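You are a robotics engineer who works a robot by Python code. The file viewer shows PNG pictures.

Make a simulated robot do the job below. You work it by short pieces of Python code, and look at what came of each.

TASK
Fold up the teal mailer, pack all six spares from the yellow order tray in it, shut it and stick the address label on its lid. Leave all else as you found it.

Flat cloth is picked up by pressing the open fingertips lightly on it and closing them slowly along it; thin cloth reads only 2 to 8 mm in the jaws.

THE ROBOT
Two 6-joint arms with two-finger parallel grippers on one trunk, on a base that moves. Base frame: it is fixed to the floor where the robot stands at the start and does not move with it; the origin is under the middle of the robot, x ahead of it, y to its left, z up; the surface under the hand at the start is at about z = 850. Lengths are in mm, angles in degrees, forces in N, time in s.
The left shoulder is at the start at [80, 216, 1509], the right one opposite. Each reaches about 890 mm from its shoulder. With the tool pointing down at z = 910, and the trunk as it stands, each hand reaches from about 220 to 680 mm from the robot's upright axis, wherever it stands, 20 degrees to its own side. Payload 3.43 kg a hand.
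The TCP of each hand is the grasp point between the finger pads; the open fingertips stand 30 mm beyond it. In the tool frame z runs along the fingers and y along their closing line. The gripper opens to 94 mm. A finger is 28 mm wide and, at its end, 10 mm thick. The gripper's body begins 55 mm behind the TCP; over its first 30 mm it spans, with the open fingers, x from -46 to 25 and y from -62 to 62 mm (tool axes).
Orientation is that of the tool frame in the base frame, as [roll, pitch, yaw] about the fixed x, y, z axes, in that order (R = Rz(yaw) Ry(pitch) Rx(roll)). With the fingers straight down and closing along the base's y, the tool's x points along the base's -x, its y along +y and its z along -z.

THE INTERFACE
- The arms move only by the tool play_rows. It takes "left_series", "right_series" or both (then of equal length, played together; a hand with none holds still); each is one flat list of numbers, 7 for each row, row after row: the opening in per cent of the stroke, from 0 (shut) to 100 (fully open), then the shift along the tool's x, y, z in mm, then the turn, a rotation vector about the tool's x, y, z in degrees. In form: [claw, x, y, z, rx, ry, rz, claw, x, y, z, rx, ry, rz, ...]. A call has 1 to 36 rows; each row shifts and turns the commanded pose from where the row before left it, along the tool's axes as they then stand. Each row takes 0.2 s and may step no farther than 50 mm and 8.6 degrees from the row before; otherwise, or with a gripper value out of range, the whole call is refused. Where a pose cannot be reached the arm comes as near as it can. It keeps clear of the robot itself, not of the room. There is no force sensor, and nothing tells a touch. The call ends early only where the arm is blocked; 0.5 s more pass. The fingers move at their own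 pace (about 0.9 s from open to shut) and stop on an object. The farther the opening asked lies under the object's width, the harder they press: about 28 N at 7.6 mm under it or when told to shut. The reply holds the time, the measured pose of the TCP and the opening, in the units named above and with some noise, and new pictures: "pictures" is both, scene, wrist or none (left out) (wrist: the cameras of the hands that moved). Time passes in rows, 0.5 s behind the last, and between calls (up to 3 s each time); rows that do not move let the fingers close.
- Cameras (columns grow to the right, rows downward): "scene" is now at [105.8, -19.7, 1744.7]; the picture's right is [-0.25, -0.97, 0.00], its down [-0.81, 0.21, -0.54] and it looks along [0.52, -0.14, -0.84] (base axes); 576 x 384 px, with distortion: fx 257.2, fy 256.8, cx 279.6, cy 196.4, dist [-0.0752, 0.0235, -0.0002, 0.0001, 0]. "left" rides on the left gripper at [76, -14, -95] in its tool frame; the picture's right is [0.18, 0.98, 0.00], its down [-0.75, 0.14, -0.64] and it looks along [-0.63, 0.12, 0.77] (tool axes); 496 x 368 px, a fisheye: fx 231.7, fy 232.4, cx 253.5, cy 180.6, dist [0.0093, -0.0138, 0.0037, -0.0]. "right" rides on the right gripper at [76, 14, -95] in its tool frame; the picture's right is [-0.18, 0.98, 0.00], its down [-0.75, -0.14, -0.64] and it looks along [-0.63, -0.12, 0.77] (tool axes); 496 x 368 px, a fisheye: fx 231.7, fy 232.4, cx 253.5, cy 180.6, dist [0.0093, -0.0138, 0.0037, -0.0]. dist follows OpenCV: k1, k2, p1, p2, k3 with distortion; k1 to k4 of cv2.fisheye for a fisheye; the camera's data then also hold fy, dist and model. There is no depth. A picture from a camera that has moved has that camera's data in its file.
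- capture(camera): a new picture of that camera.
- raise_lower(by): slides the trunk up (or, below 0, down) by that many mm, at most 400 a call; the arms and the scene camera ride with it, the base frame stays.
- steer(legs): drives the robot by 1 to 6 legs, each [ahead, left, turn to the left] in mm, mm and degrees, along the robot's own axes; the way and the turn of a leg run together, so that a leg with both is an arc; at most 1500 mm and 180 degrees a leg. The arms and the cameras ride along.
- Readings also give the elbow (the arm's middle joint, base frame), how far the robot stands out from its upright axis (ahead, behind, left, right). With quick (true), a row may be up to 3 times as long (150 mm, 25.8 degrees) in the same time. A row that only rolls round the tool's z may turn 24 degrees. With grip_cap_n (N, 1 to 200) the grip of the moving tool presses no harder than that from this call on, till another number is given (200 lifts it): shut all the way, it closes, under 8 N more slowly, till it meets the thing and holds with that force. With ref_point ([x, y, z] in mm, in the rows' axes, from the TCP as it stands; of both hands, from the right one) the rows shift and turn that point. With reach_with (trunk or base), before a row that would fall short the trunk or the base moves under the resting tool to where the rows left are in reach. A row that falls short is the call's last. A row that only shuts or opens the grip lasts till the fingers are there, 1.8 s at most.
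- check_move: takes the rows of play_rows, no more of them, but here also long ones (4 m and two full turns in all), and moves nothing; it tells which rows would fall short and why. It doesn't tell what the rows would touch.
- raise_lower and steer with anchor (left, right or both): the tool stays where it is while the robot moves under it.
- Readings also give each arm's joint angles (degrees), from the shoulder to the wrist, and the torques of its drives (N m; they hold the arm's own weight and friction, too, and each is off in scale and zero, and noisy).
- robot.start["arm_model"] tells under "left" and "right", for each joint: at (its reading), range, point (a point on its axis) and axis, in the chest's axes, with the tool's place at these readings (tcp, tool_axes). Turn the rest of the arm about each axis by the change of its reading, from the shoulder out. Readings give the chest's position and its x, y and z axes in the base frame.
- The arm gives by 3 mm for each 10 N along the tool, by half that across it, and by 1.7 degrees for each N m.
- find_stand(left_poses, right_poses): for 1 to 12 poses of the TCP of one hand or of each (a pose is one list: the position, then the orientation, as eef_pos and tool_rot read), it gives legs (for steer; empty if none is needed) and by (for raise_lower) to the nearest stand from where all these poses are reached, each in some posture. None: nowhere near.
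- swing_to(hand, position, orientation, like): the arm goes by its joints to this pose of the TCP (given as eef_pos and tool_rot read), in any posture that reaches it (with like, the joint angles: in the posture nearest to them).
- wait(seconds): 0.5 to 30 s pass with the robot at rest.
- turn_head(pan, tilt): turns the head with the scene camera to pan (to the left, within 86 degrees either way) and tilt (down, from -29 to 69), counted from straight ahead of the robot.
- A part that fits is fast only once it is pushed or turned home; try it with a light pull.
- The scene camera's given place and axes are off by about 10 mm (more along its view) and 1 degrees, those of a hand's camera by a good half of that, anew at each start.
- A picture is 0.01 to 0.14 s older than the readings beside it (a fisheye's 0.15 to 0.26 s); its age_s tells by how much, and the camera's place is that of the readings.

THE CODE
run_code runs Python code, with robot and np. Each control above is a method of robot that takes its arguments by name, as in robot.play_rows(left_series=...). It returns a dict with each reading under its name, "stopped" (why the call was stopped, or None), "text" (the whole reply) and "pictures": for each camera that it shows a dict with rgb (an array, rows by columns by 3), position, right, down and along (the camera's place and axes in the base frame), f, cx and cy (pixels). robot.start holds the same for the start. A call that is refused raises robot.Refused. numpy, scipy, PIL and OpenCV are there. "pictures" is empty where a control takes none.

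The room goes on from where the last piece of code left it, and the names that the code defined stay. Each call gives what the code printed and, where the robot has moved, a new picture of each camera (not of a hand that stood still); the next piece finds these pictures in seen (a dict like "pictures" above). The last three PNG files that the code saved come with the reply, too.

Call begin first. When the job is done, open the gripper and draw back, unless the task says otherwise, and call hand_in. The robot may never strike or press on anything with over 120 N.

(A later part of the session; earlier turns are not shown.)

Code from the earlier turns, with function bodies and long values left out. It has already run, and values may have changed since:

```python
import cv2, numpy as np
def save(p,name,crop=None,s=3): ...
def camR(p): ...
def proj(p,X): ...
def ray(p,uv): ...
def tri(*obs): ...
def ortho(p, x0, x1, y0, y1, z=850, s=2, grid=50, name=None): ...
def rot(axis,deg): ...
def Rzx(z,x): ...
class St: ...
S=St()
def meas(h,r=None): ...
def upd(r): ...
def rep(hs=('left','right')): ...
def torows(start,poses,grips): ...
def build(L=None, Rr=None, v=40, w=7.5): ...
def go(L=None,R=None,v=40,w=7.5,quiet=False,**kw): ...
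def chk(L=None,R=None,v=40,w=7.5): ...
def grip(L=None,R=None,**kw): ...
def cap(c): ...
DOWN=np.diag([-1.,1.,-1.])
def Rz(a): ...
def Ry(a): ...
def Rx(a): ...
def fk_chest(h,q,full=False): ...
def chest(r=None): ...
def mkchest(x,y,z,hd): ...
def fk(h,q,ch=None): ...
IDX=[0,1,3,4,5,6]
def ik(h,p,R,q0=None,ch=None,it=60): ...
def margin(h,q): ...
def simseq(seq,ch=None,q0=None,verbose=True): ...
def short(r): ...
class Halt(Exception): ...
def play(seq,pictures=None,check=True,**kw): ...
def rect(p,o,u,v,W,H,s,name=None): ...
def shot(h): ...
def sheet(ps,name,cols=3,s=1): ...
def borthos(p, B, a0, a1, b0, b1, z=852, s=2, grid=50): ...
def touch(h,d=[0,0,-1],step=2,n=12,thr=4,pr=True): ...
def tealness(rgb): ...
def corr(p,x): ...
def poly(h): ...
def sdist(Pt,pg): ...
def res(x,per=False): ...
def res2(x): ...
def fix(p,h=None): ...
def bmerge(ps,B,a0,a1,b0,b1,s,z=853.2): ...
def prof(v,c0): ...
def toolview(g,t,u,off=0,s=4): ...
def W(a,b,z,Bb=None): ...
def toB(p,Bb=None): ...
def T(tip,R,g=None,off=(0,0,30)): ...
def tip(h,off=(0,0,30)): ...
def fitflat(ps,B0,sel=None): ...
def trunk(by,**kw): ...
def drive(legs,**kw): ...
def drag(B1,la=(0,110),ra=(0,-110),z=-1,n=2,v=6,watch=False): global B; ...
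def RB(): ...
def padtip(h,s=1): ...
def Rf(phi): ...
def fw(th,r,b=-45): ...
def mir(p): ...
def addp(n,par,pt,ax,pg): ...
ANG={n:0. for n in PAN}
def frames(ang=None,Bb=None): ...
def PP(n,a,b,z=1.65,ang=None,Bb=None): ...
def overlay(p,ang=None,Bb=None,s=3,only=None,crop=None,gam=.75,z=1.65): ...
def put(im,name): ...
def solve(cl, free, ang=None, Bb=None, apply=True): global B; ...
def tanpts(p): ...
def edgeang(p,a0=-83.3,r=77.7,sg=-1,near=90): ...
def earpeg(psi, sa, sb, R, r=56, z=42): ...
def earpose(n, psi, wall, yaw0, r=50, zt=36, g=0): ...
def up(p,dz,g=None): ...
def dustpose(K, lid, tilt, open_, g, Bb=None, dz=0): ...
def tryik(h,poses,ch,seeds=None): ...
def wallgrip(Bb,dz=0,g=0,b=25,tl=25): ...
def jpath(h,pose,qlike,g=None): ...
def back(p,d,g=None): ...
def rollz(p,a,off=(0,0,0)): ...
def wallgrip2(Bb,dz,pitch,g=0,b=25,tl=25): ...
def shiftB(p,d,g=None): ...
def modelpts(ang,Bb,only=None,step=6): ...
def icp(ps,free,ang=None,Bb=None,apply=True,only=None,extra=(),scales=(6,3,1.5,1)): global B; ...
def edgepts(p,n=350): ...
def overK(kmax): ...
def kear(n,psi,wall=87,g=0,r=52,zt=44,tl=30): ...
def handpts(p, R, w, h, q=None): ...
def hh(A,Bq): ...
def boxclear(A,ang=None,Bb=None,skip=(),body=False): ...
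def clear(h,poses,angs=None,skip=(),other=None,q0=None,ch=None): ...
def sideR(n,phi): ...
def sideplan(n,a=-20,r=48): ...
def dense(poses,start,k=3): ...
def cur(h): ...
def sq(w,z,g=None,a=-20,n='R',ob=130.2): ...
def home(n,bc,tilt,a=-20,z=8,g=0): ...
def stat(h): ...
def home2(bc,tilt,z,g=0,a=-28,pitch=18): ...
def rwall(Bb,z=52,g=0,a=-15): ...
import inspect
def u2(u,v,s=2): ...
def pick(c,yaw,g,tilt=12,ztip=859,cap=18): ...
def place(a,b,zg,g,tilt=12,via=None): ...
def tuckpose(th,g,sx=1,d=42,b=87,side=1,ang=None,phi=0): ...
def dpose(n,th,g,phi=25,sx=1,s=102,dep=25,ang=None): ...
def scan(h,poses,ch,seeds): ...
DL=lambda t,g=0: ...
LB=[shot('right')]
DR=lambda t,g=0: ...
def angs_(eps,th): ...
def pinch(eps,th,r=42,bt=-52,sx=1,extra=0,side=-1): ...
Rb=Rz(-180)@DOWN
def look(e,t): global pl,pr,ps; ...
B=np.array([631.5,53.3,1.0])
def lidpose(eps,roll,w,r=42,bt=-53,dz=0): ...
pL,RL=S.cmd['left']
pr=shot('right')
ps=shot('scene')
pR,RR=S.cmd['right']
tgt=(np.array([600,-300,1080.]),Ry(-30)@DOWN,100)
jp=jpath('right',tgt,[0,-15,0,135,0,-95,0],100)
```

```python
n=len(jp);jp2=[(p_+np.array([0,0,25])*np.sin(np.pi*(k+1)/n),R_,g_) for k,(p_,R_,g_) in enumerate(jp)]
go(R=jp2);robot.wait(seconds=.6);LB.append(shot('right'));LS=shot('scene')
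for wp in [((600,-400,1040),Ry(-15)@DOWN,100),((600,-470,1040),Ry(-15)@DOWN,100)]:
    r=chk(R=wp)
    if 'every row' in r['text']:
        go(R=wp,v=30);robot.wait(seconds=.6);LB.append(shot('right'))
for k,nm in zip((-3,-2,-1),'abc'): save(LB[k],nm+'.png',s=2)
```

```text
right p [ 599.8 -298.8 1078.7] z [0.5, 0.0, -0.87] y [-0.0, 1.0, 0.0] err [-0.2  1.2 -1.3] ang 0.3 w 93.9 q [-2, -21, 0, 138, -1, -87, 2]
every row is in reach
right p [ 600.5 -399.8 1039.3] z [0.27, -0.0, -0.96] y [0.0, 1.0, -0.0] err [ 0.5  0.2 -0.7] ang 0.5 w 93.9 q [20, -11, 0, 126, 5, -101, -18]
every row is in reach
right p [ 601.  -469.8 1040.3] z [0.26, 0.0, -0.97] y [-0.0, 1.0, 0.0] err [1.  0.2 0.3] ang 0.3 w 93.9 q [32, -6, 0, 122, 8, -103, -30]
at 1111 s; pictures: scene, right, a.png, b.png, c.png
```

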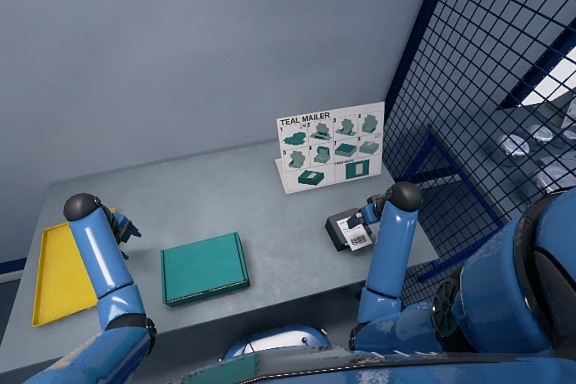

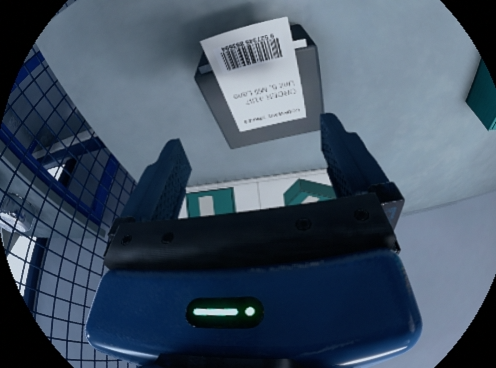

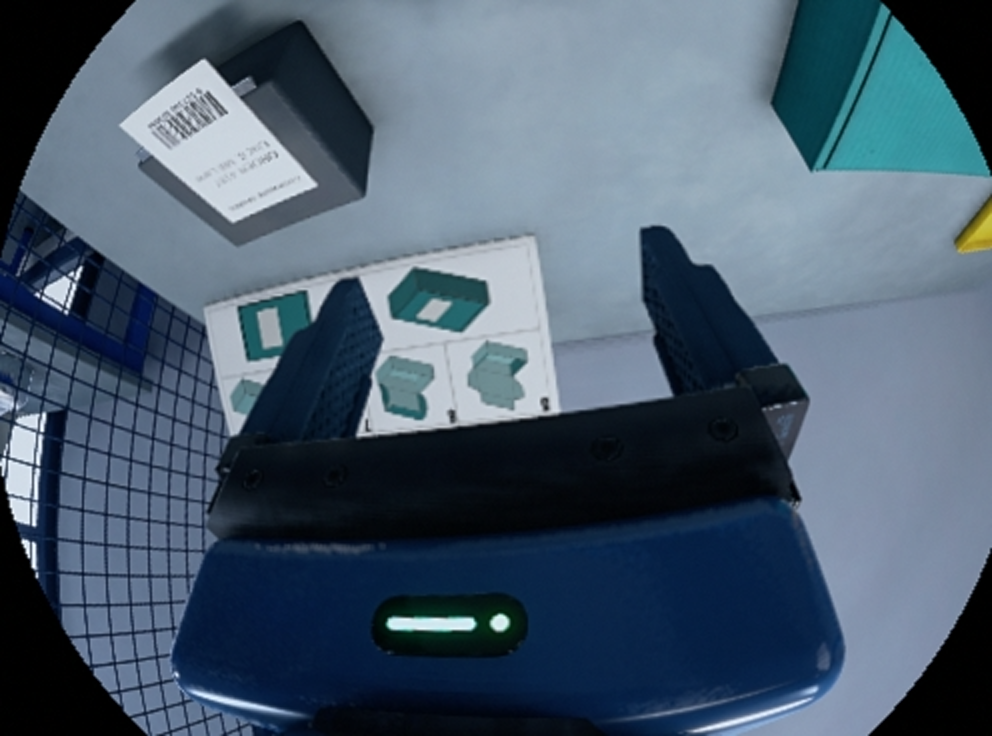

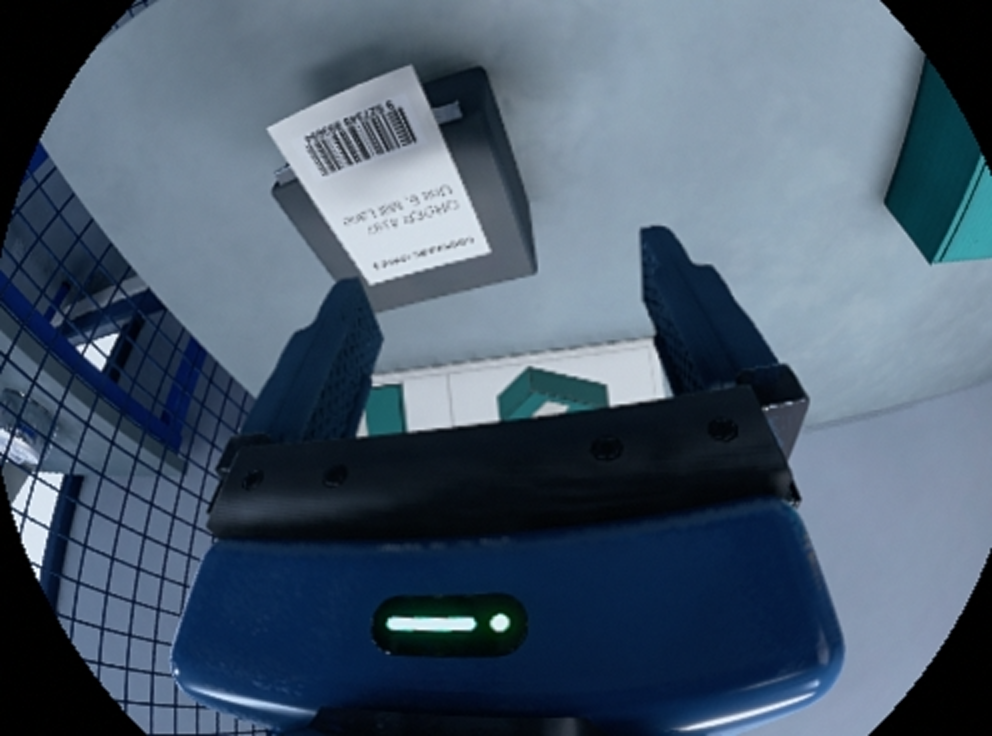

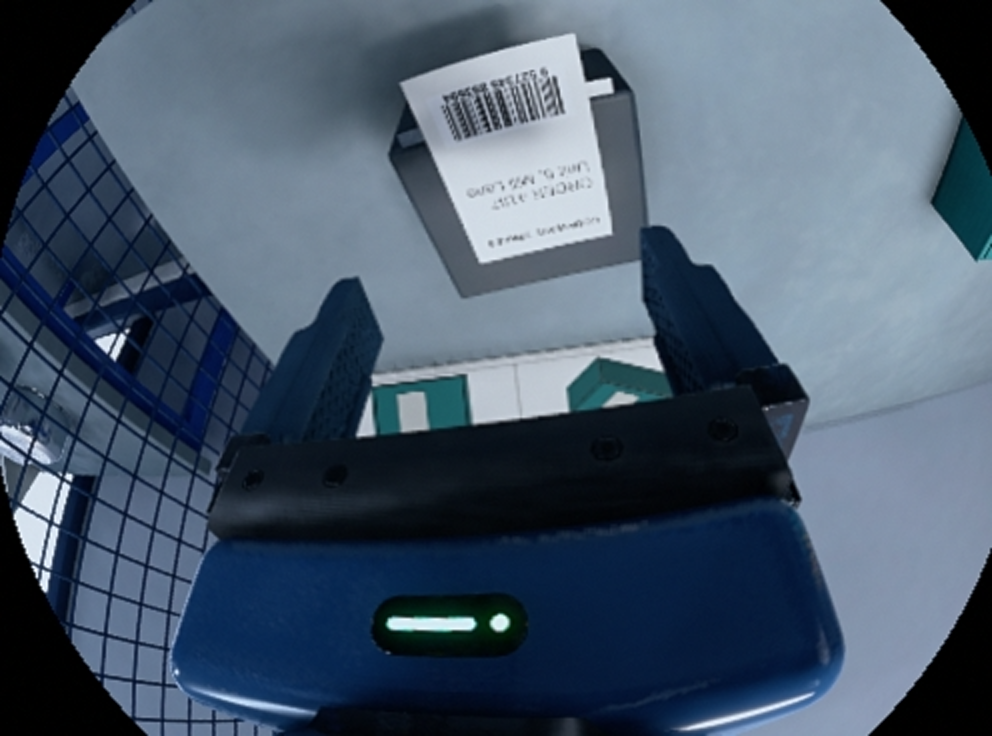

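```python
Fa,Fb,Fc=[fix(p) for p in LB[-3:]]
pts={'nearL':[(206,58),(412,65),(574,33)],'nearR':[(119,124),(266,128),(399,82)],'farL':[(317,186),(492,253),(612,234)],'farR':[(232,222),(371,284),(480,264)],
 'dFarL':[(365,197),(536,272),None],'dFarR':[(238,245),None,(463,297)],'dNearL':[(272,80),(482,108),(633,92)],'dNearR':[(138,166),(272,188),(389,155)],'barL':[(251,76),(456,100),(611,77)],'botNearL':[(301,20),(481,67),(598,49)]}
LP={}
for k,v in pts.items():
    X,res=tri(*[(f,u2(*u)) for f,u in zip((Fa,Fb,Fc),v) if u is not None]);LP[k]=X;print(k,X,res)
print('len',np.linalg.norm(LP['nearL']-LP['farL']),np.linalg.norm(LP['nearR']-LP['farR']),'wid',np.linalg.norm(LP['nearL']-LP['nearR']),np.linalg.norm(LP['farL']-LP['farR']))
ortho(Fc,500,720,-580,-390,z=LP['farL'][2],s=4,grid=20,name='a.png');
```

```text
nearL [ 552.6 -425.5  924.3] [0.9, 0.7, 0.9]
nearR [ 559.  -501.8  924.6] [1.0, 0.5, 1.1]
farL [ 665.3 -415.2  926.2] [1.0, 0.4, 0.8]
farR [ 671.8 -490.8  926. ] [1.0, 0.3, 1.3]
dFarL [ 690.6 -393.2  920.8] [0.0, 0.1]
dFarR [ 700.3 -508.3  922.1] [0.7, 0.9]
dNearL [ 582.7 -401.6  922.9] [0.7, 1.4, 2.2]
dNearR [ 593.7 -518.2  922.6] [0.7, 0.7, 1.8]
barL [ 575.5 -411.4  922.1] [0.8, 1.2, 1.5]
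botNearL [ 584.5 -402.9  849.6] [0.9, 0.7, 0.8]
len 113.12204892547388 113.34303059739337 wid 76.59207810339892 75.96359026231524
at 1111 s; pictures: a.png
```

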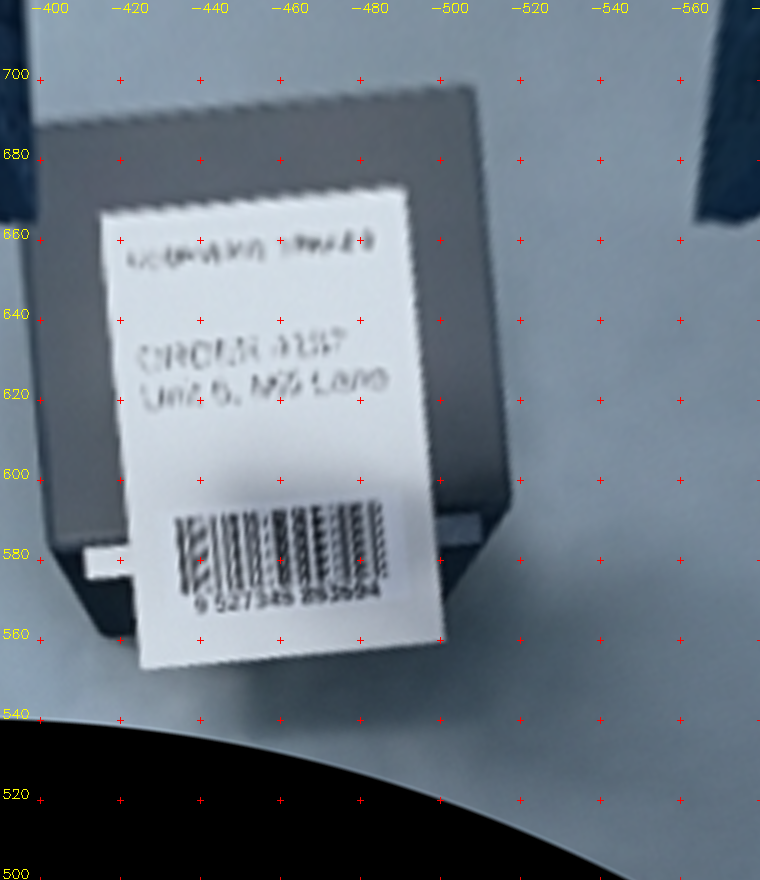

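```python
wps=[((700,-540,1050),Ry(-30)@DOWN,100),((790,-600,1000),Ry(-32)@DOWN,100)]
r=chk(R=wps)
if 'every row' in r['text']:
    go(R=wps,v=30);robot.wait(seconds=.6);CD=shot('right');save(CD,'a.png',s=2)
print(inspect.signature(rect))
```

```text
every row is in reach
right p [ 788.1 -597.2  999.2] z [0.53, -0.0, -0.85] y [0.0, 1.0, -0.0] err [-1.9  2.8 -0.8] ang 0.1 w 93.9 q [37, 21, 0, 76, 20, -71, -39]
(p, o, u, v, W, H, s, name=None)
at 1115 s; pictures: scene, right, a.png
```

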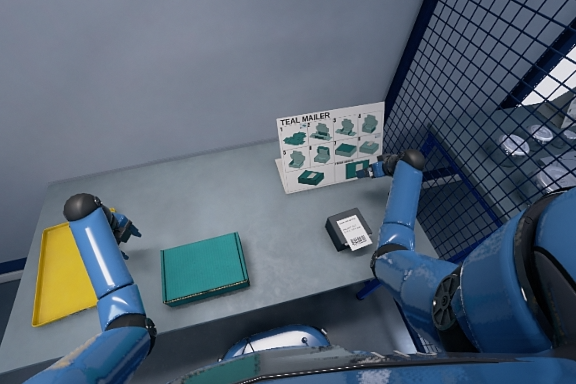

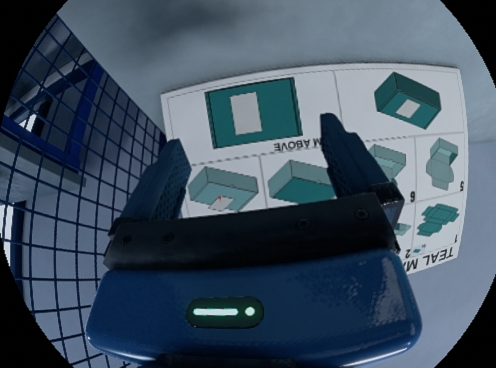

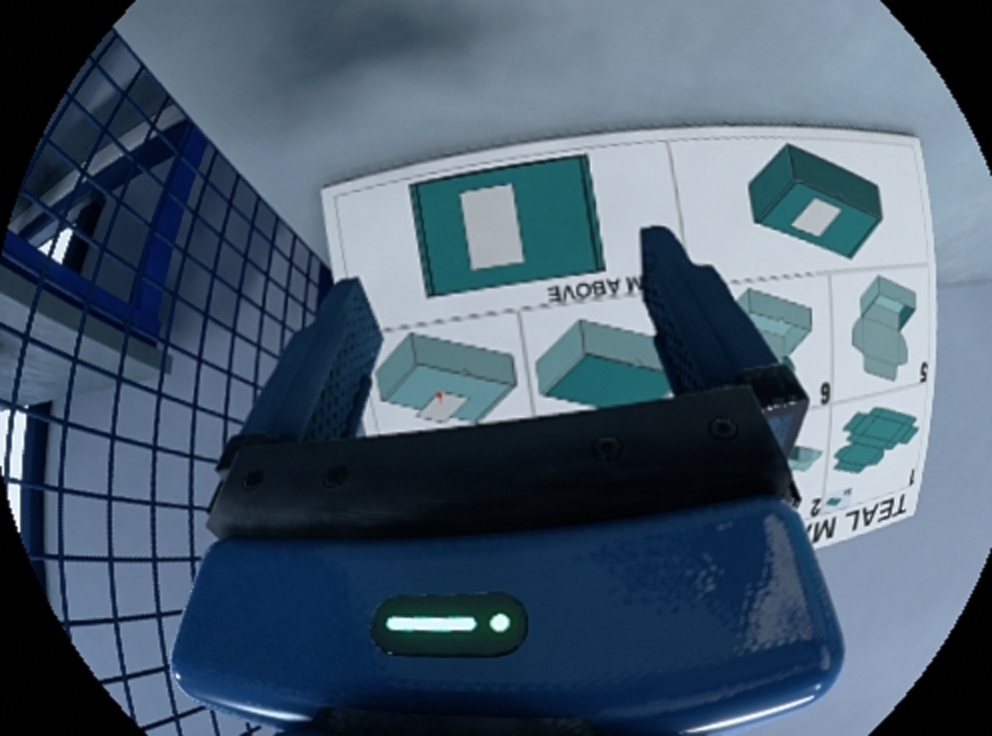

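```python
Fq=fix(CD)
def und(uv):
    r=ray(Fq,[u2(*u) for u in uv])@camR(Fq).T;return (r[:,:2]/r[:,2:]).astype(np.float32)
src=und([(409,184),(588,154),(606,271),(427,297)])
dst=np.array([(-85,-130),(-85,130),(85,130),(85,-130)],np.float32)
Hm=cv2.getPerspectiveTransform(src,dst)
lab=cv2.perspectiveTransform(und([(459,191),(513,183),(523,263),(471,270)])[None],Hm)[0];print(lab,lab.mean(0))
A_,B_=np.meshgrid(np.linspace(130,-110,720),np.linspace(160,-160,960),indexing='ij')
xy=cv2.perspectiveTransform(np.stack([A_.ravel(),B_.ravel()],1)[None].astype(np.float32),np.linalg.inv(Hm))[0]
X=np.c_[xy,np.ones(len(xy))]@camR(Fq)*100+Fq['position'];uv=proj(Fq,X).astype(np.float32)
put(cv2.remap(np.ascontiguousarray(CD['rgb']),uv[:,0].reshape(A_.shape),uv[:,1].reshape(A_.shape),cv2.INTER_CUBIC),'a.png')
go(R=[((700,-520,1050),Ry(-30)@DOWN,100),((640,-400,1060),Ry(-25)@DOWN,100)],v=35)
# reach study for the label grip: tool along the label, closing vertical
def labR(yaw,tilt,sx): 
    z=Rz(yaw)@np.array([np.cos(np.radians(tilt)),0,-np.sin(np.radians(tilt))]);x=Rz(yaw)@np.array([0,sx,0.]);return Rzx(z,x)
seeds=[[0,-30,0,100,0,0,90],[0,-30,0,100,0,0,-90],[30,-20,0,90,60,-40,0],[-30,-20,0,90,-60,-40,0],[0,-30,0,90,0,30,90],[0,-30,0,90,0,30,-90]]
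for bx in (0,-80):
  for by in (-100,-250):
    for zc in (1400,1250):
      for sx in (1,-1):
        ch=mkchest(bx,by,zc,0)
        m,qs=scan('right',[T((530,-466,924.5),labR(5,0,sx)),T((573,-462,924.5),labR(5,0,sx)),T((560,-462,980),labR(5,0,sx))],ch,seeds)
        print(bx,by,zc,sx,round(m),np.round(qs[0])[IDX],np.round(qs[-1])[IDX])
```

```text
[[-59.6 -58.7]
 [-57.7  18.9]
 [ 58.1  15.4]
 [ 56.7 -59.3]] [ -0.6 -20.9]
right p [ 639.  -397.  1056.8] z [0.43, -0.0, -0.9] y [0.0, 1.0, -0.0] err [-1.   3.  -3.2] ang 0.4 w 93.9 q [19, -10, 0, 126, 8, -92, -17]
0 -100 1400 1 52 [ 38. -10.  86. 104. -45. -20.] [ 34.  -9.  95.  94. -39.  -6.]
0 -100 1400 -1 52 [ 38. -10.  86. -76.  45. -20.] [ 34.  -9.  95. -86.  39.  -5.]
0 -100 1250 1 26 [ 38. -12. 116.  76. -45.  19.] [ 34.  -7. 121.  64. -45.  35.]
0 -100 1250 -1 26 [  38.  -12.  116. -104.   45.   19.] [  34.   -7.  121. -116.   45.   35.]
0 -250 1400 1 19 [  6. -18.  93. -35.  19. 124.] [  4. -16. 102. -63.  10. 153.]
0 -250 1400 -1 45 [  6. -18.  93. -35.  19. -56.] [  4. -16. 102. -63.  10. -27.]
0 -250 1250 1 19 [  6. -22. 123.  44. -15.  47.] [  4. -15. 128.  22. -24.  70.]
0 -250 1250 -1 19 [   6.  -22.  123.   44.  -15. -133.] [   4.  -15.  128.   22.  -24. -110.]
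-80 -100 1400 1 50 [ 30.   1.  75. 109. -37. -24.] [ 27.   2.  83.  97. -32.  -8.]
-80 -100 1400 -1 64 [ 30.   1.  75. -71.  37. -24.] [ 27.   2.  83. -83.  32.  -8.]
-80 -100 1250 1 38 [ 30.  -2. 105.  72. -37.  23.] [ 27.   4. 109.  58. -39.  38.]
-80 -100 1250 -1 38 [  30.   -2.  105. -108.   37.   23.] [  27.    4.  109. -122.   39.   38.]
-80 -250 1400 1 15 [  4.  -6.  83. -34.  16. 123.] [  3.  -4.  91. -67.   9. 157.]
-80 -250 1400 -1 57 [  4.  -6.  83. -34.  16. -57.] [  3.  -4.  90. -67.   9. -24.]
-80 -250 1250 1 31 [  4.  -9. 113.  34. -16.  57.] [  3.  -3. 116.  19. -25.  72.]
-80 -250 1250 -1 31 [   4.   -9.  113.   34.  -16. -123.] [   3.   -3.  116.   19.  -25. -108.]
at 1117 s; pictures: scene, right, a.png
```

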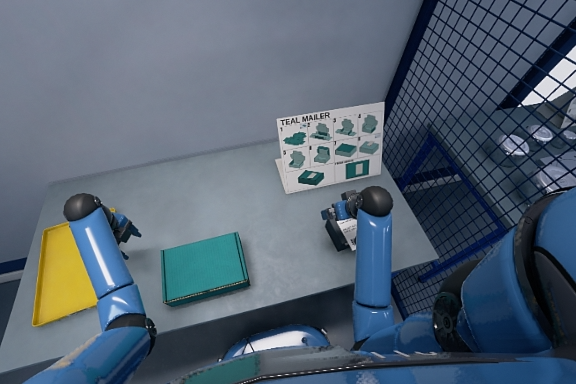

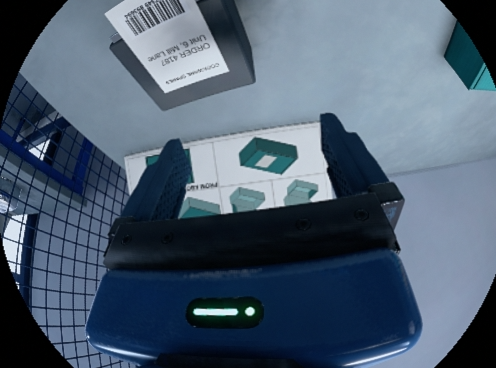

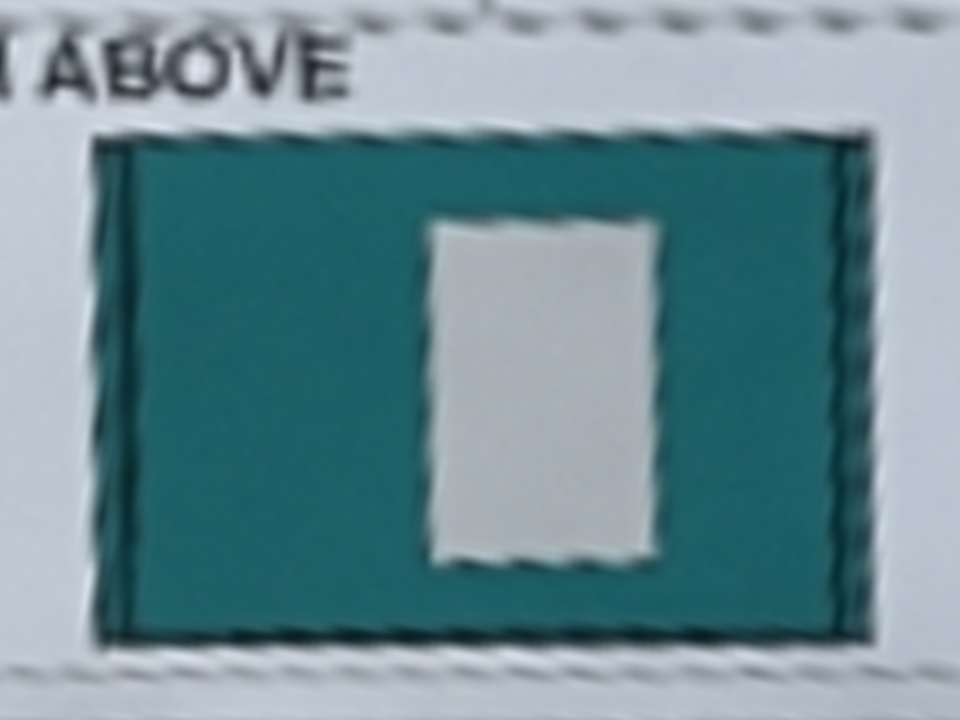

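```python
wl=[((720,260,1060),Ry(-15)@Rz(-60)@DOWN,70),((720,260,1120),Ry(-30)@DOWN,70)]
r=chk(L=wl,R=((660,-400,1130),Ry(-40)@DOWN,50))
if 'every row' in r['text']:
    go(L=wl,R=((660,-400,1130),Ry(-40)@DOWN,50),v=35)
    c0,C0=chest();hd=np.degrees(np.arctan2(C0[1,0],C0[0,0]))
    d=Rz(hd).T@np.array([-10-c0[0],-100-c0[1],0])
    drive([[float(d[0]),float(d[1]),float(-hd)]])
    trunk(-100);rep();print(chest()[0])
    LY=5.2;Rl=labR(LY,0,1);ul=Rz(LY)@np.array([1.,0,0]);N0=np.array([555.8,-463.6,924.5])
    pre=T(N0-ul*45,Rl,35)
    m,qs=scan('right',[pre,T(N0+ul*17,Rl,35)],chest(),[[38,-10,0,86,104,-45,-20],[38,-10,0,86,-76,45,160]]);print(m,np.round(qs))
    jp=jpath('right',pre,qs[0],35);clear('right',jp[::2])
    for p_,R_,g_ in jp[::2]: print(p_,p_+30*R_[:,2])
```

```text
every row is in reach
left p [ 720.9  259.1 1121.9] z [0.5, 0.0, -0.86] y [-0.01, 1.0, -0.0] err [ 0.9 -0.9  1.9] ang 0.6 w 65.4 q [23, 6, 0, 120, 11, -98, -18]
right p [ 660.3 -398.5 1128.6] z [0.65, 0.0, -0.76] y [-0.0, 1.0, 0.0] err [ 0.3  1.5 -1.4] ang 0.4 w 47.1 q [21, -10, 0, 135, 14, -87, -17]
base [-5.3, -99.1, -0.3] None
chest [-3.3, -99.5, 1397.0] None
left p [ 504.1  248.8 1022.6] z [0.5, -0.0, -0.87] y [-0.0, 1.0, -0.0] err [0. 0. 0.] ang 0.0 w 65.4 q [23, 6, 0, 121, 11, -98, -18]
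right p [ 442.  -409.3 1028.3] z [0.65, -0.0, -0.76] y [0.0, 1.0, 0.0] err [0. 0. 0.] ang 0.0 w 47.1 q [21, -10, 0, 135, 14, -87, -17]
[  -3.3  -99.5 1397. ]
54.81198972742504 [[ 40. -11.   0.  88. 103. -47. -18.]
 [ 32.  -4.   0.  81. 107. -40. -21.]]
q1 [ 40.3 -11.2   0.   87.7 102.8 -47.4 -18.5] tip range [ 471.1 -467.7  924.5] [ 521.7 -362.3  993.2]
0 ik 0 [23, -11, 132, 20, -84, -18] hand 363 box ('sR', 310.8) minz 132
1 ik 0 [25, -11, 125, 33, -78, -18] hand 362 box ('sR', 284.7) minz 110
2 ik 0 [28, -11, 118, 46, -73, -18] hand 360 box ('sR', 269.9) minz 96
3 ik 0 [31, -11, 111, 58, -67, -18] hand 359 box ('sR', 269.2) minz 88
4 ik 0 [34, -11, 105, 71, -62, -18] hand 357 box ('sR', 283.8) minz 81
5 ik 0 [36, -11, 98, 84, -56, -18] hand 355 box ('sR', 313.2) minz 60
6 ik 0 [39, -11, 91, 96, -50, -18] hand 353 box ('sR', 335.3) minz 37
[ 451.1 -399.5 1015.5] [ 471.1 -396.8  993.2]
[ 466.1 -383.4  995.5] [ 487.2 -375.9  975.5]
[ 477.8 -374.9  982.3] [ 500.3 -363.9  965.9]
[ 486.8 -376.9  973.7] [ 511.1 -364.1  961.6]
[ 492.6 -390.8  966. ] [ 518.8 -378.3  958.4]
[ 493.6 -416.2  955.1] [ 521.7 -406.3  951.5]
[ 487.5 -450.9  937.1] [ 517.  -445.4  936.3]
at 1125 s; pictures: scene, right, left
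```

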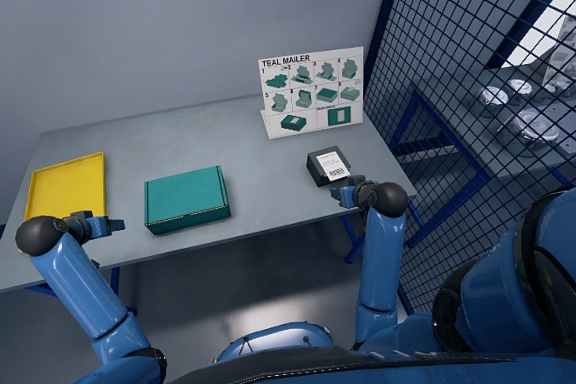

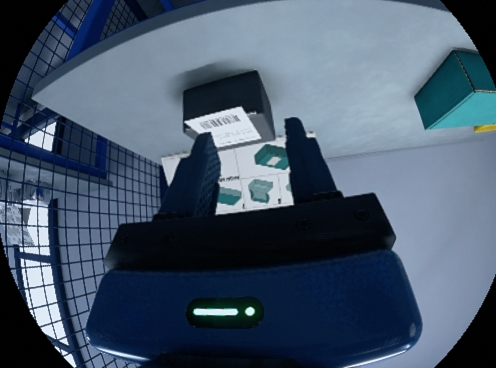

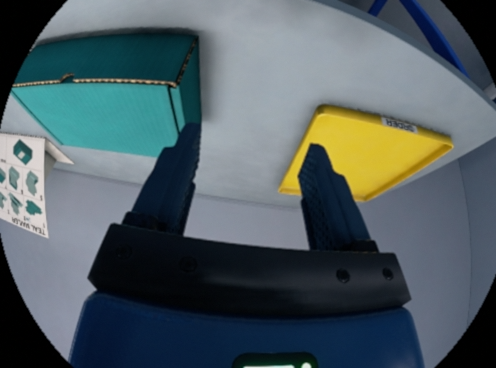

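```python
r=chk(R=jp)
if 'every row' in r['text']:
    go(R=jp);robot.wait(seconds=.6)
    E1=shot('right')
    go(R=T(N0-ul*12,Rl,35),v=15);robot.wait(seconds=.6);E2=shot('right')
    def mark(p,P,s=3,crop=None):
        im=cv2.resize(np.ascontiguousarray(p['rgb']),None,fx=s,fy=s,interpolation=cv2.INTER_CUBIC);im=np.clip(255*(im/255.)**.7,0,255).astype(np.uint8)
        for u in (proj(fix(p),P)+.5)*s-.5: cv2.circle(im,(int(u[0]+.5),int(u[1]+.5)),2,(255,0,0),-1)
        return im[crop[1]*s:crop[3]*s,crop[0]*s:crop[2]*s] if crop else im
    LC=np.array([LP[k] for k in ('nearL','nearR','farR','farL')])
    put(mark(E1,LC,4,(130,0,380,220)),'a.png');put(mark(E2,LC,4,(130,0,380,220)),'b.png')
```

```text
every row is in reach
right p [ 480.6 -470.5  924.5] z [1.0, 0.09, -0.0] y [0.0, 0.0, 1.0] err [-0.5 -0.1  0. ] ang 0.1 w 33.0 q [40, -11, 0, 88, 103, -47, -18]
right p [ 513.8 -466.9  927.6] z [1.0, 0.09, -0.0] y [0.0, 0.0, 1.0] err [-0.2  0.5  3.1] ang 0.1 w 33.0 q [35, -8, 0, 85, 104, -42, -19]
at 1133 s; pictures: scene, right, a.png, b.png
```

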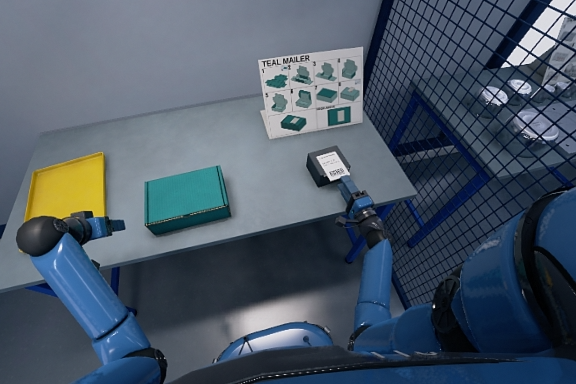

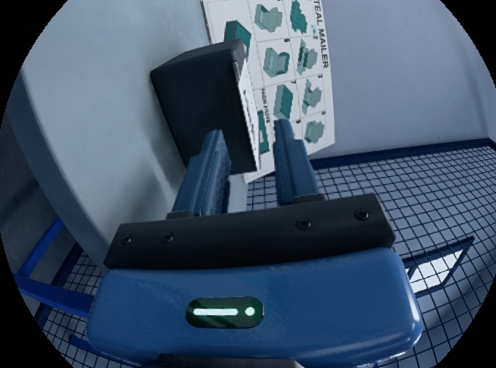

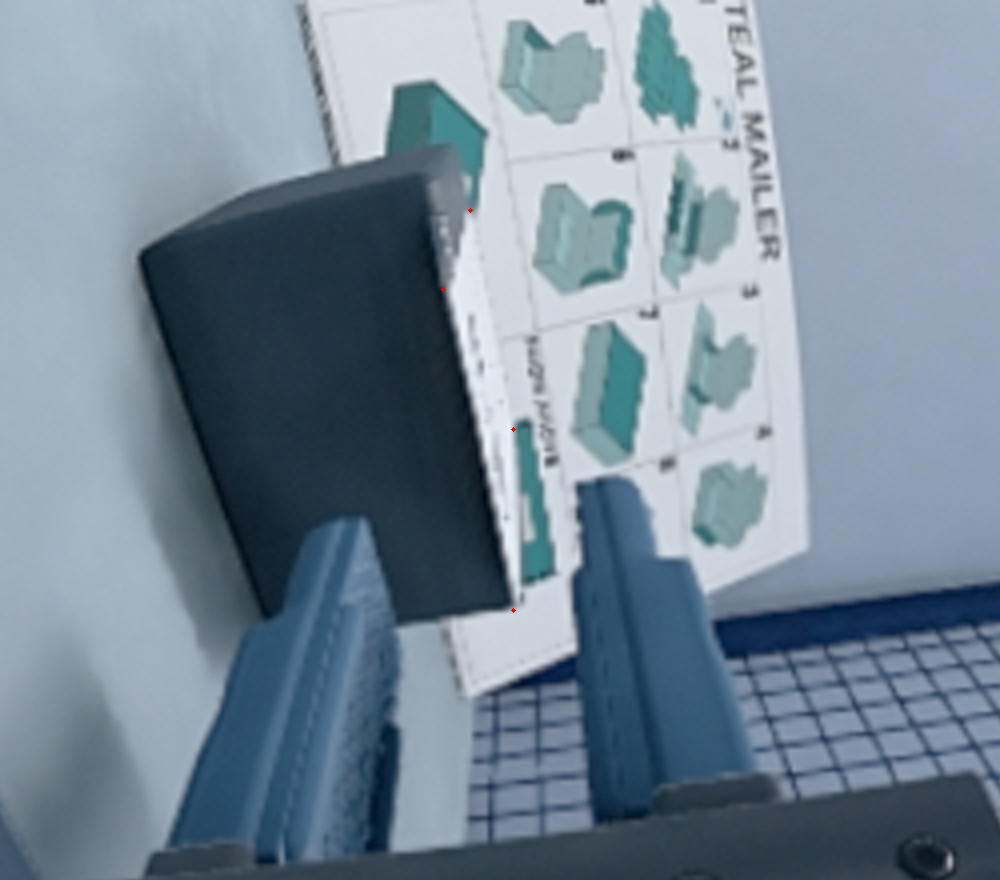

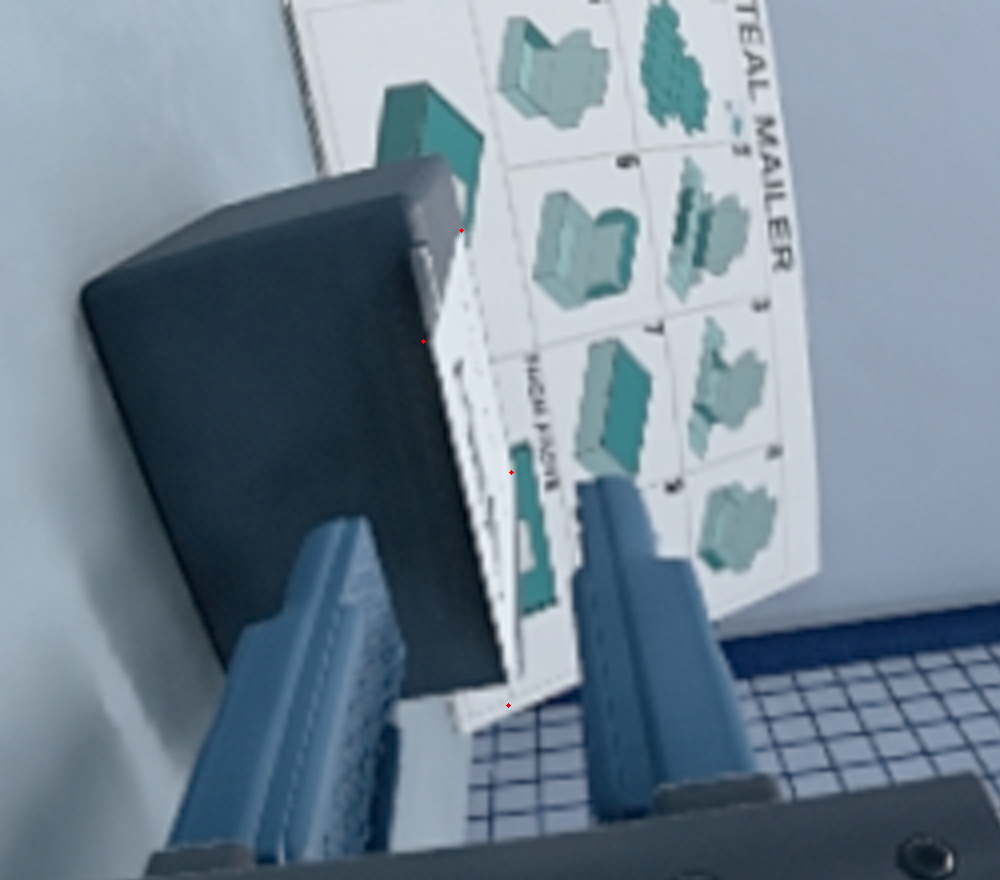

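```python
N0=np.array([556.3,-463.6,926.0])
def settle(h,target,R,g,off=(0,0,30),n=2,tol=.7):
    c=np.array(target,float)
    for k in range(n):
        e=tip(h,off)-target
        if np.abs(e).max()<tol: break
        p,_=S.cmd[h];wp=(p-e*.8,R,g)
        go(**{h[0].upper():wp},v=10,quiet=True);upd(robot.wait(seconds=.6))
    print('tip err',tip(h,off)-target)
go(R=T(N0+ul*15+[0,0,-2],Rl,25),v=8);upd(robot.wait(seconds=.6))
settle('right',N0+ul*16,Rl,25)
E3=shot('right');put(mark(E3,LC+[0,0,1.5],4,(130,0,380,220)),'a.png')
grip(R=6,quiet=True);upd(robot.wait(seconds=.5))
E4=shot('right');put(mark(E4,LC+[0,0,1.5],4,(130,0,380,220)),'b.png');rep(['right'])
```

```text
right p [ 539.8 -461.8  923.9] z [1.0, 0.09, -0.0] y [0.0, 0.0, 1.0] err [-1.6  3.2 -0.1] ang 0.1 w 23.3 q [32, -4, 0, 81, 106, -39, -21]
tip err [-0.6  0.5 -0.5]
right p [ 541.2 -464.7  926. ] z [1.0, 0.09, -0.0] y [0.0, 0.0, 1.0] err [-2.   1.7  0.6] ang 0.1 w 6.7 q [32, -4, 0, 82, 106, -39, -20]
at 1139 s; pictures: scene, right, a.png, b.png
```

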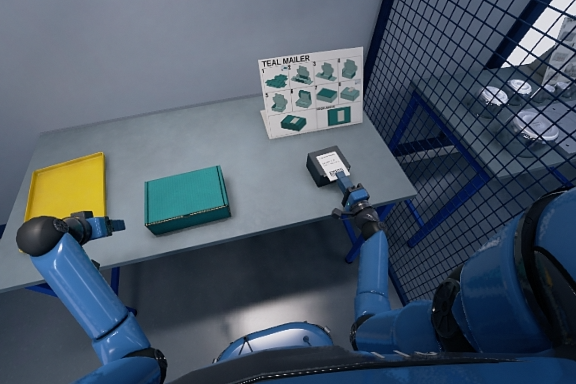

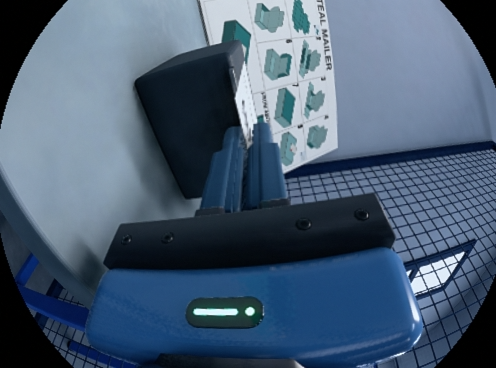

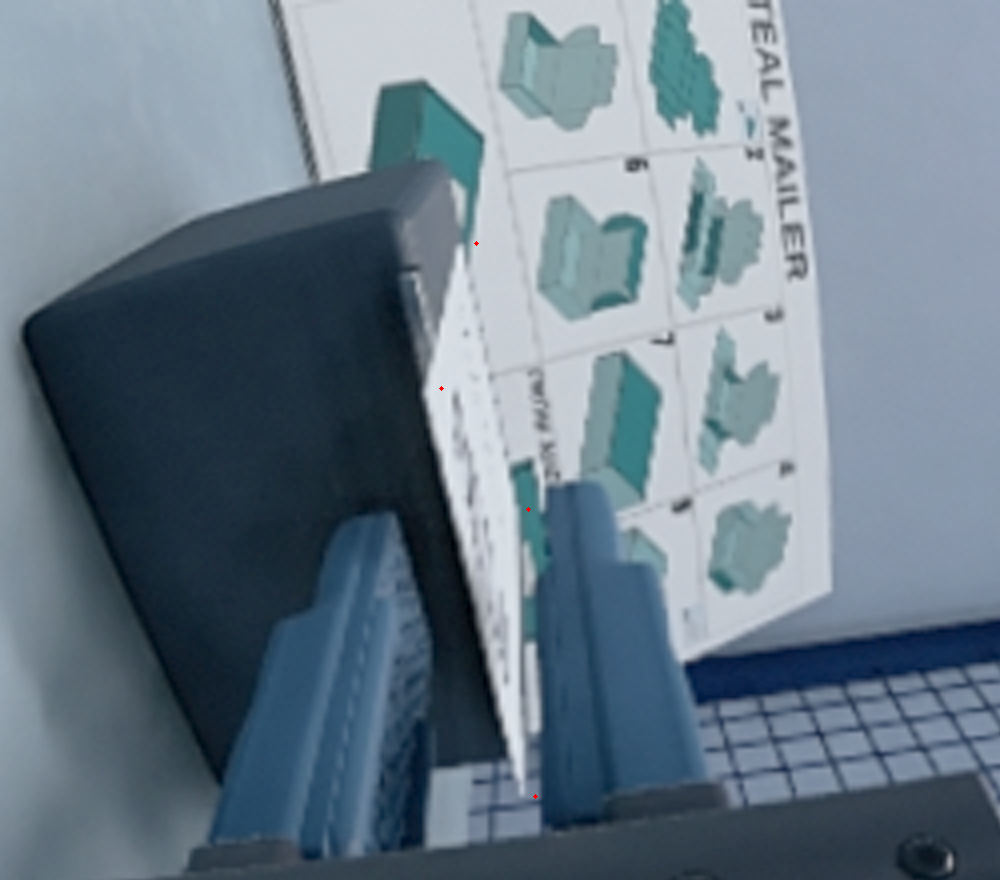

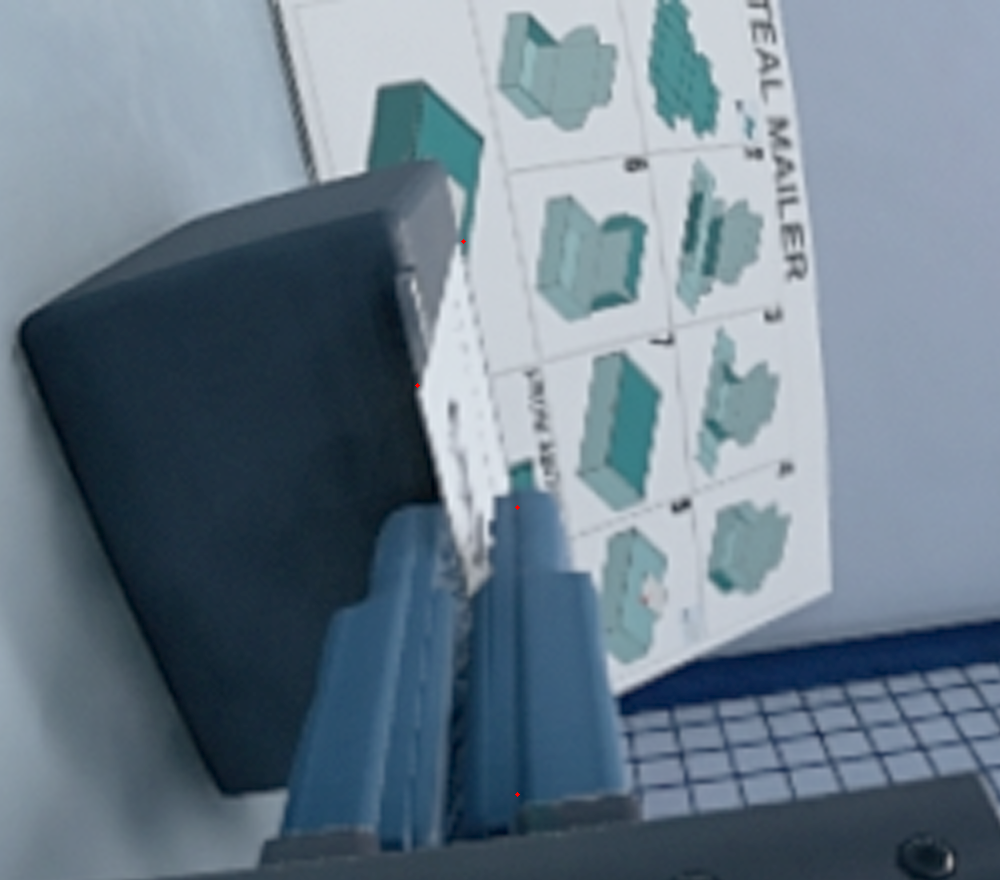

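```python
grip(R=0);upd(robot.wait(seconds=.6))
G0=meas('right');print('w',S.last['right_grip_width'],S.last['right_joint torques'])
E5=shot('right');put(mark(E5,LC+[0,0,1.5],4,(130,0,380,220)),'a.png')
pc,Rc=S.cmd['right'];piv=N0+ul*113;ax=Rz(LY)@np.array([0,1.,0])
def peel(a,dz=0,back_=0):
    Rr=rot(ax,a);return (piv+Rr@(pc-piv)+np.array([0,0,dz])-ul*back_,Rr@Rc,0)
go(R=[peel(1,.5),peel(2,1),peel(3,2),peel(4,3)],v=5,w=2);upd(robot.wait(seconds=.6));print(S.last['right_joint torques'])
DP=np.array([LP[k] for k in ('dFarL','dNearL','botNearL','dNearR')])
E6=shot('right');put(mark(E6,np.r_[LC+[0,0,1.5],DP],4,(130,0,380,220)),'b.png')
```

```text
right p [ 541.5 -464.8  925.8] z [1.0, 0.09, -0.0] y [0.0, 0.0, 1.0] err [-1.7  1.6  0.4] ang 0.1 w 0.1 q [32, -4, 0, 81, 106, -39, -20]
w 0.1 [0.71, 8.94, -0.58, 6.76, 0.62, -0.37, 0.01]
right p [ 543.2 -464.6  938.7] z [0.99, 0.09, -0.07] y [0.07, 0.01, 1.0] err [-0.3  1.8  1.5] ang 0.2 w 0.1 q [32, -5, 0, 87, 94, -37, -8]
[0.64, 8.59, -0.91, 6.35, 0.69, -0.12, 0.04]
at 1143 s; pictures: scene, right, a.png, b.png
```

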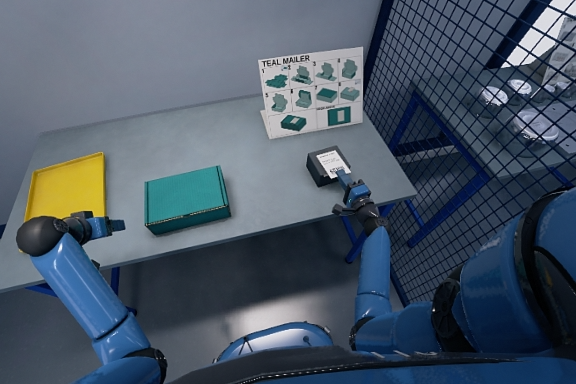

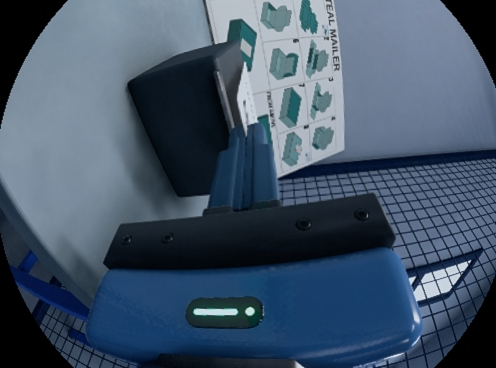

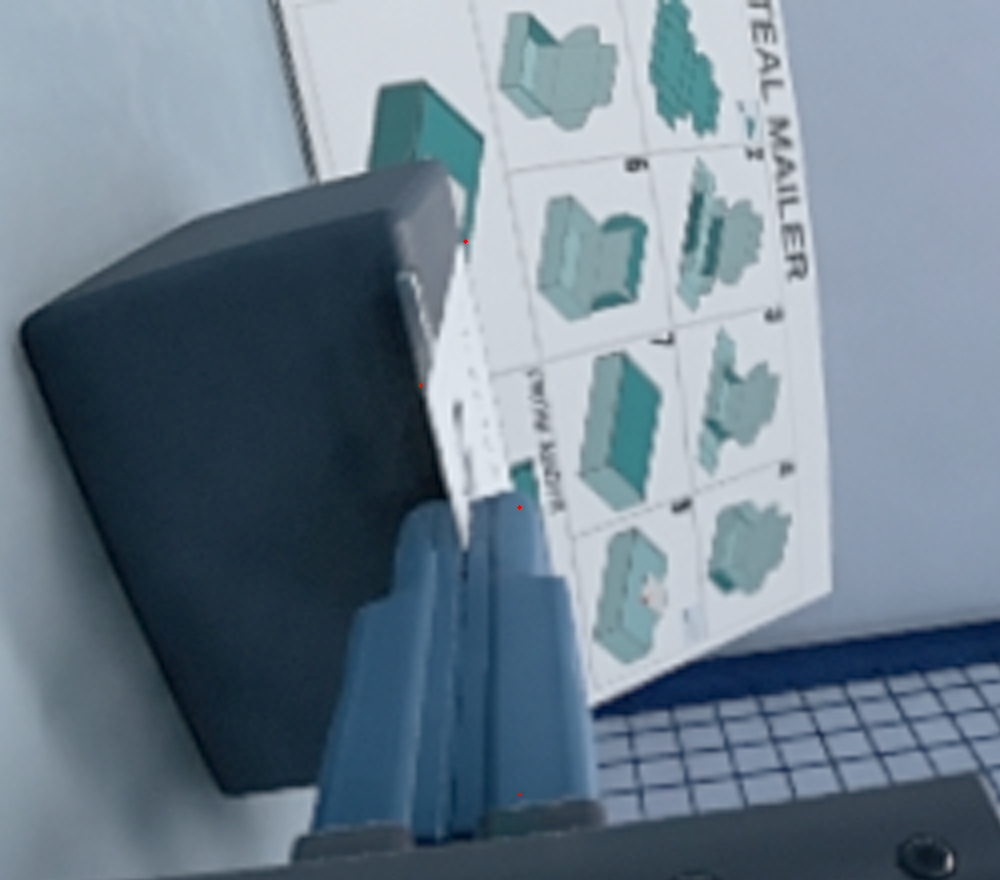

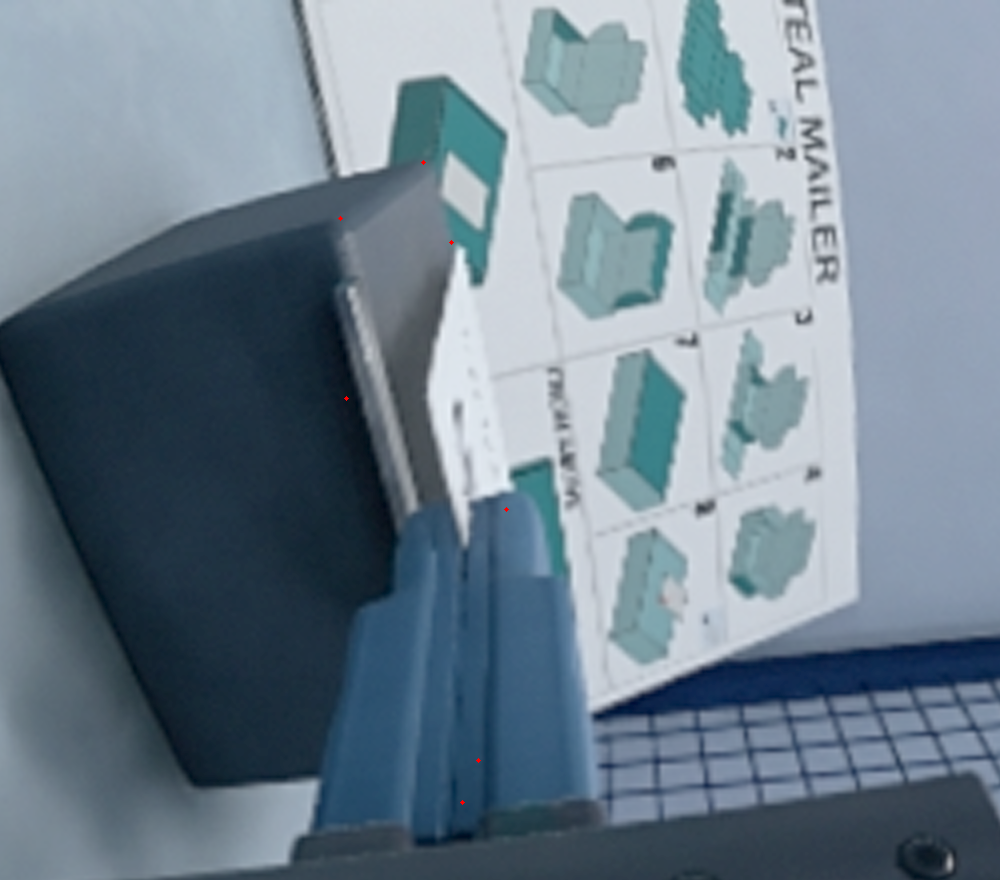

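```python
go(R=[peel(5,10),peel(6,25),peel(6,60,20)],v=15,w=3);upd(robot.wait(seconds=.6))
LT=(LC+np.array([0.4,0,0])-G0[0])@G0[1];LT[:,1]=0;print(LT)
def labw():
    p_,R_=meas('right');return p_+LT@R_.T
E7=shot('right');put(mark(E7,labw(),4,(130,0,380,220)),'a.png')
ps=shot('scene');put(mark(ps,labw(),8,(280,125,400,225)),'b.png')
# reach study for placing
print(B)
def placeR(tilt,z=0,da=0,db=0):
    R=labR(B[2],tilt,1);far=(LT[2]+LT[3])/2
    return T(W(56.6+da,-20+db,81.0+z),R,0,off=far)
c0=chest()[0]
for bx in (0,40):
  for by in (-100,0,100,200):
    for zc in (1397,1330):
        ch=mkchest(bx,by,zc,0)
        m,qs=scan('right',[placeR(10,60),placeR(10),placeR(10,0,-40)],ch,[S.last['right_joint angles'],[-40,0,0,80,-90,-40,180-10],[-40,0,0,80,90,40,0]])
        m2,q2=scan('left',[T(W(45,-20,z),Ry(-25)@DOWN,0) for z in (140,80)],ch,[S.last['left_joint angles']])
        print(bx,by,zc,round(m),np.round(qs[1 if len(qs)>1 else 0])[IDX],'| left',round(m2),np.round(q2[-1])[IDX])
```

```text
right p [ 524.4 -469.   999.8] z [0.99, 0.09, -0.1] y [0.1, 0.01, 0.99] err [ 0.5 -0.8  1.2] ang 0.2 w 0.1 q [34, -9, 0, 103, 76, -41, 14]
[[ 38.    0.   15.1]
 [-38.6   0.   14.6]
 [-37.7   0.  127.9]
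 [ 38.3   0.  128.2]]
[631.5  53.3   1. ]
0 -100 1397 52 [-51.  15.  69.  98.  49.  -1.] | left 23 [ -9.  26.  81.  -4. -82.   9.]
0 -100 1330 49 [-51.  14.  83. 108.  52. -17.] | left 13 [ -9.  29.  89.  -4. -93.   8.]
0 0 1397 50 [-41.   3.  85. 103.  40.  -9.] | left 25 [-20.  30.  74.  -8. -81.  20.]
0 0 1330 40 [-41.   2.  98. 116.  45. -26.] | left 15 [-20.  32.  82.  -8. -91.  18.]
0 100 1397 38 [-27.  -6.  95. 110.  27. -17.] | left 29 [-29.  38.  60. -12. -76.  30.]
0 100 1330 26 [-27.  -6. 107. -52. -33. 142.] | left 20 [-29.  40.  69. -12. -87.  28.]
0 200 1397 31 [ -9. -11.  99. -42. -12. 133.] | left 27 [-37.  54.  29. -17. -64.  42.]
0 200 1330 26 [ -9. -11. 112. -21. -22. 111.] | left 28 [-37.  52.  46. -15. -78.  38.]
40 -100 1397 47 [-55.  11.  75.  99.  54.  -2.] | left 20 [-10.  19.  91.  -4. -86.  10.]
40 -100 1330 47 [-55.  10.  88. 108.  57. -17.] | left 9 [-10.  23.  98.  -4. -97.   9.]
40 0 1397 45 [-45.  -2.  90. 103.  45.  -8.] | left 21 [-22.  24.  84.  -9. -85.  21.]
40 0 1330 35 [-45.  -2. 103. 114.  49. -24.] | left 11 [-22.  27.  92.  -9. -95.  19.]
40 100 1397 36 [-31. -11. 100. 107.  31. -14.] | left 24 [-32.  31.  72. -13. -82.  31.]
40 100 1330 25 [-31. -12. 112. 123.  36. -34.] | left 15 [-32.  34.  80. -13. -92.  29.]
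40 200 1397 19 [-10. -17. 105. -51. -12. 142.] | left 31 [-40.  44.  50. -16. -74.  42.]
40 200 1330 20 [-10. -18. 117. -26. -21. 116.] | left 21 [-40.  44.  61. -16. -85.  38.]
at 1147 s; pictures: scene, right, a.png, b.png
```

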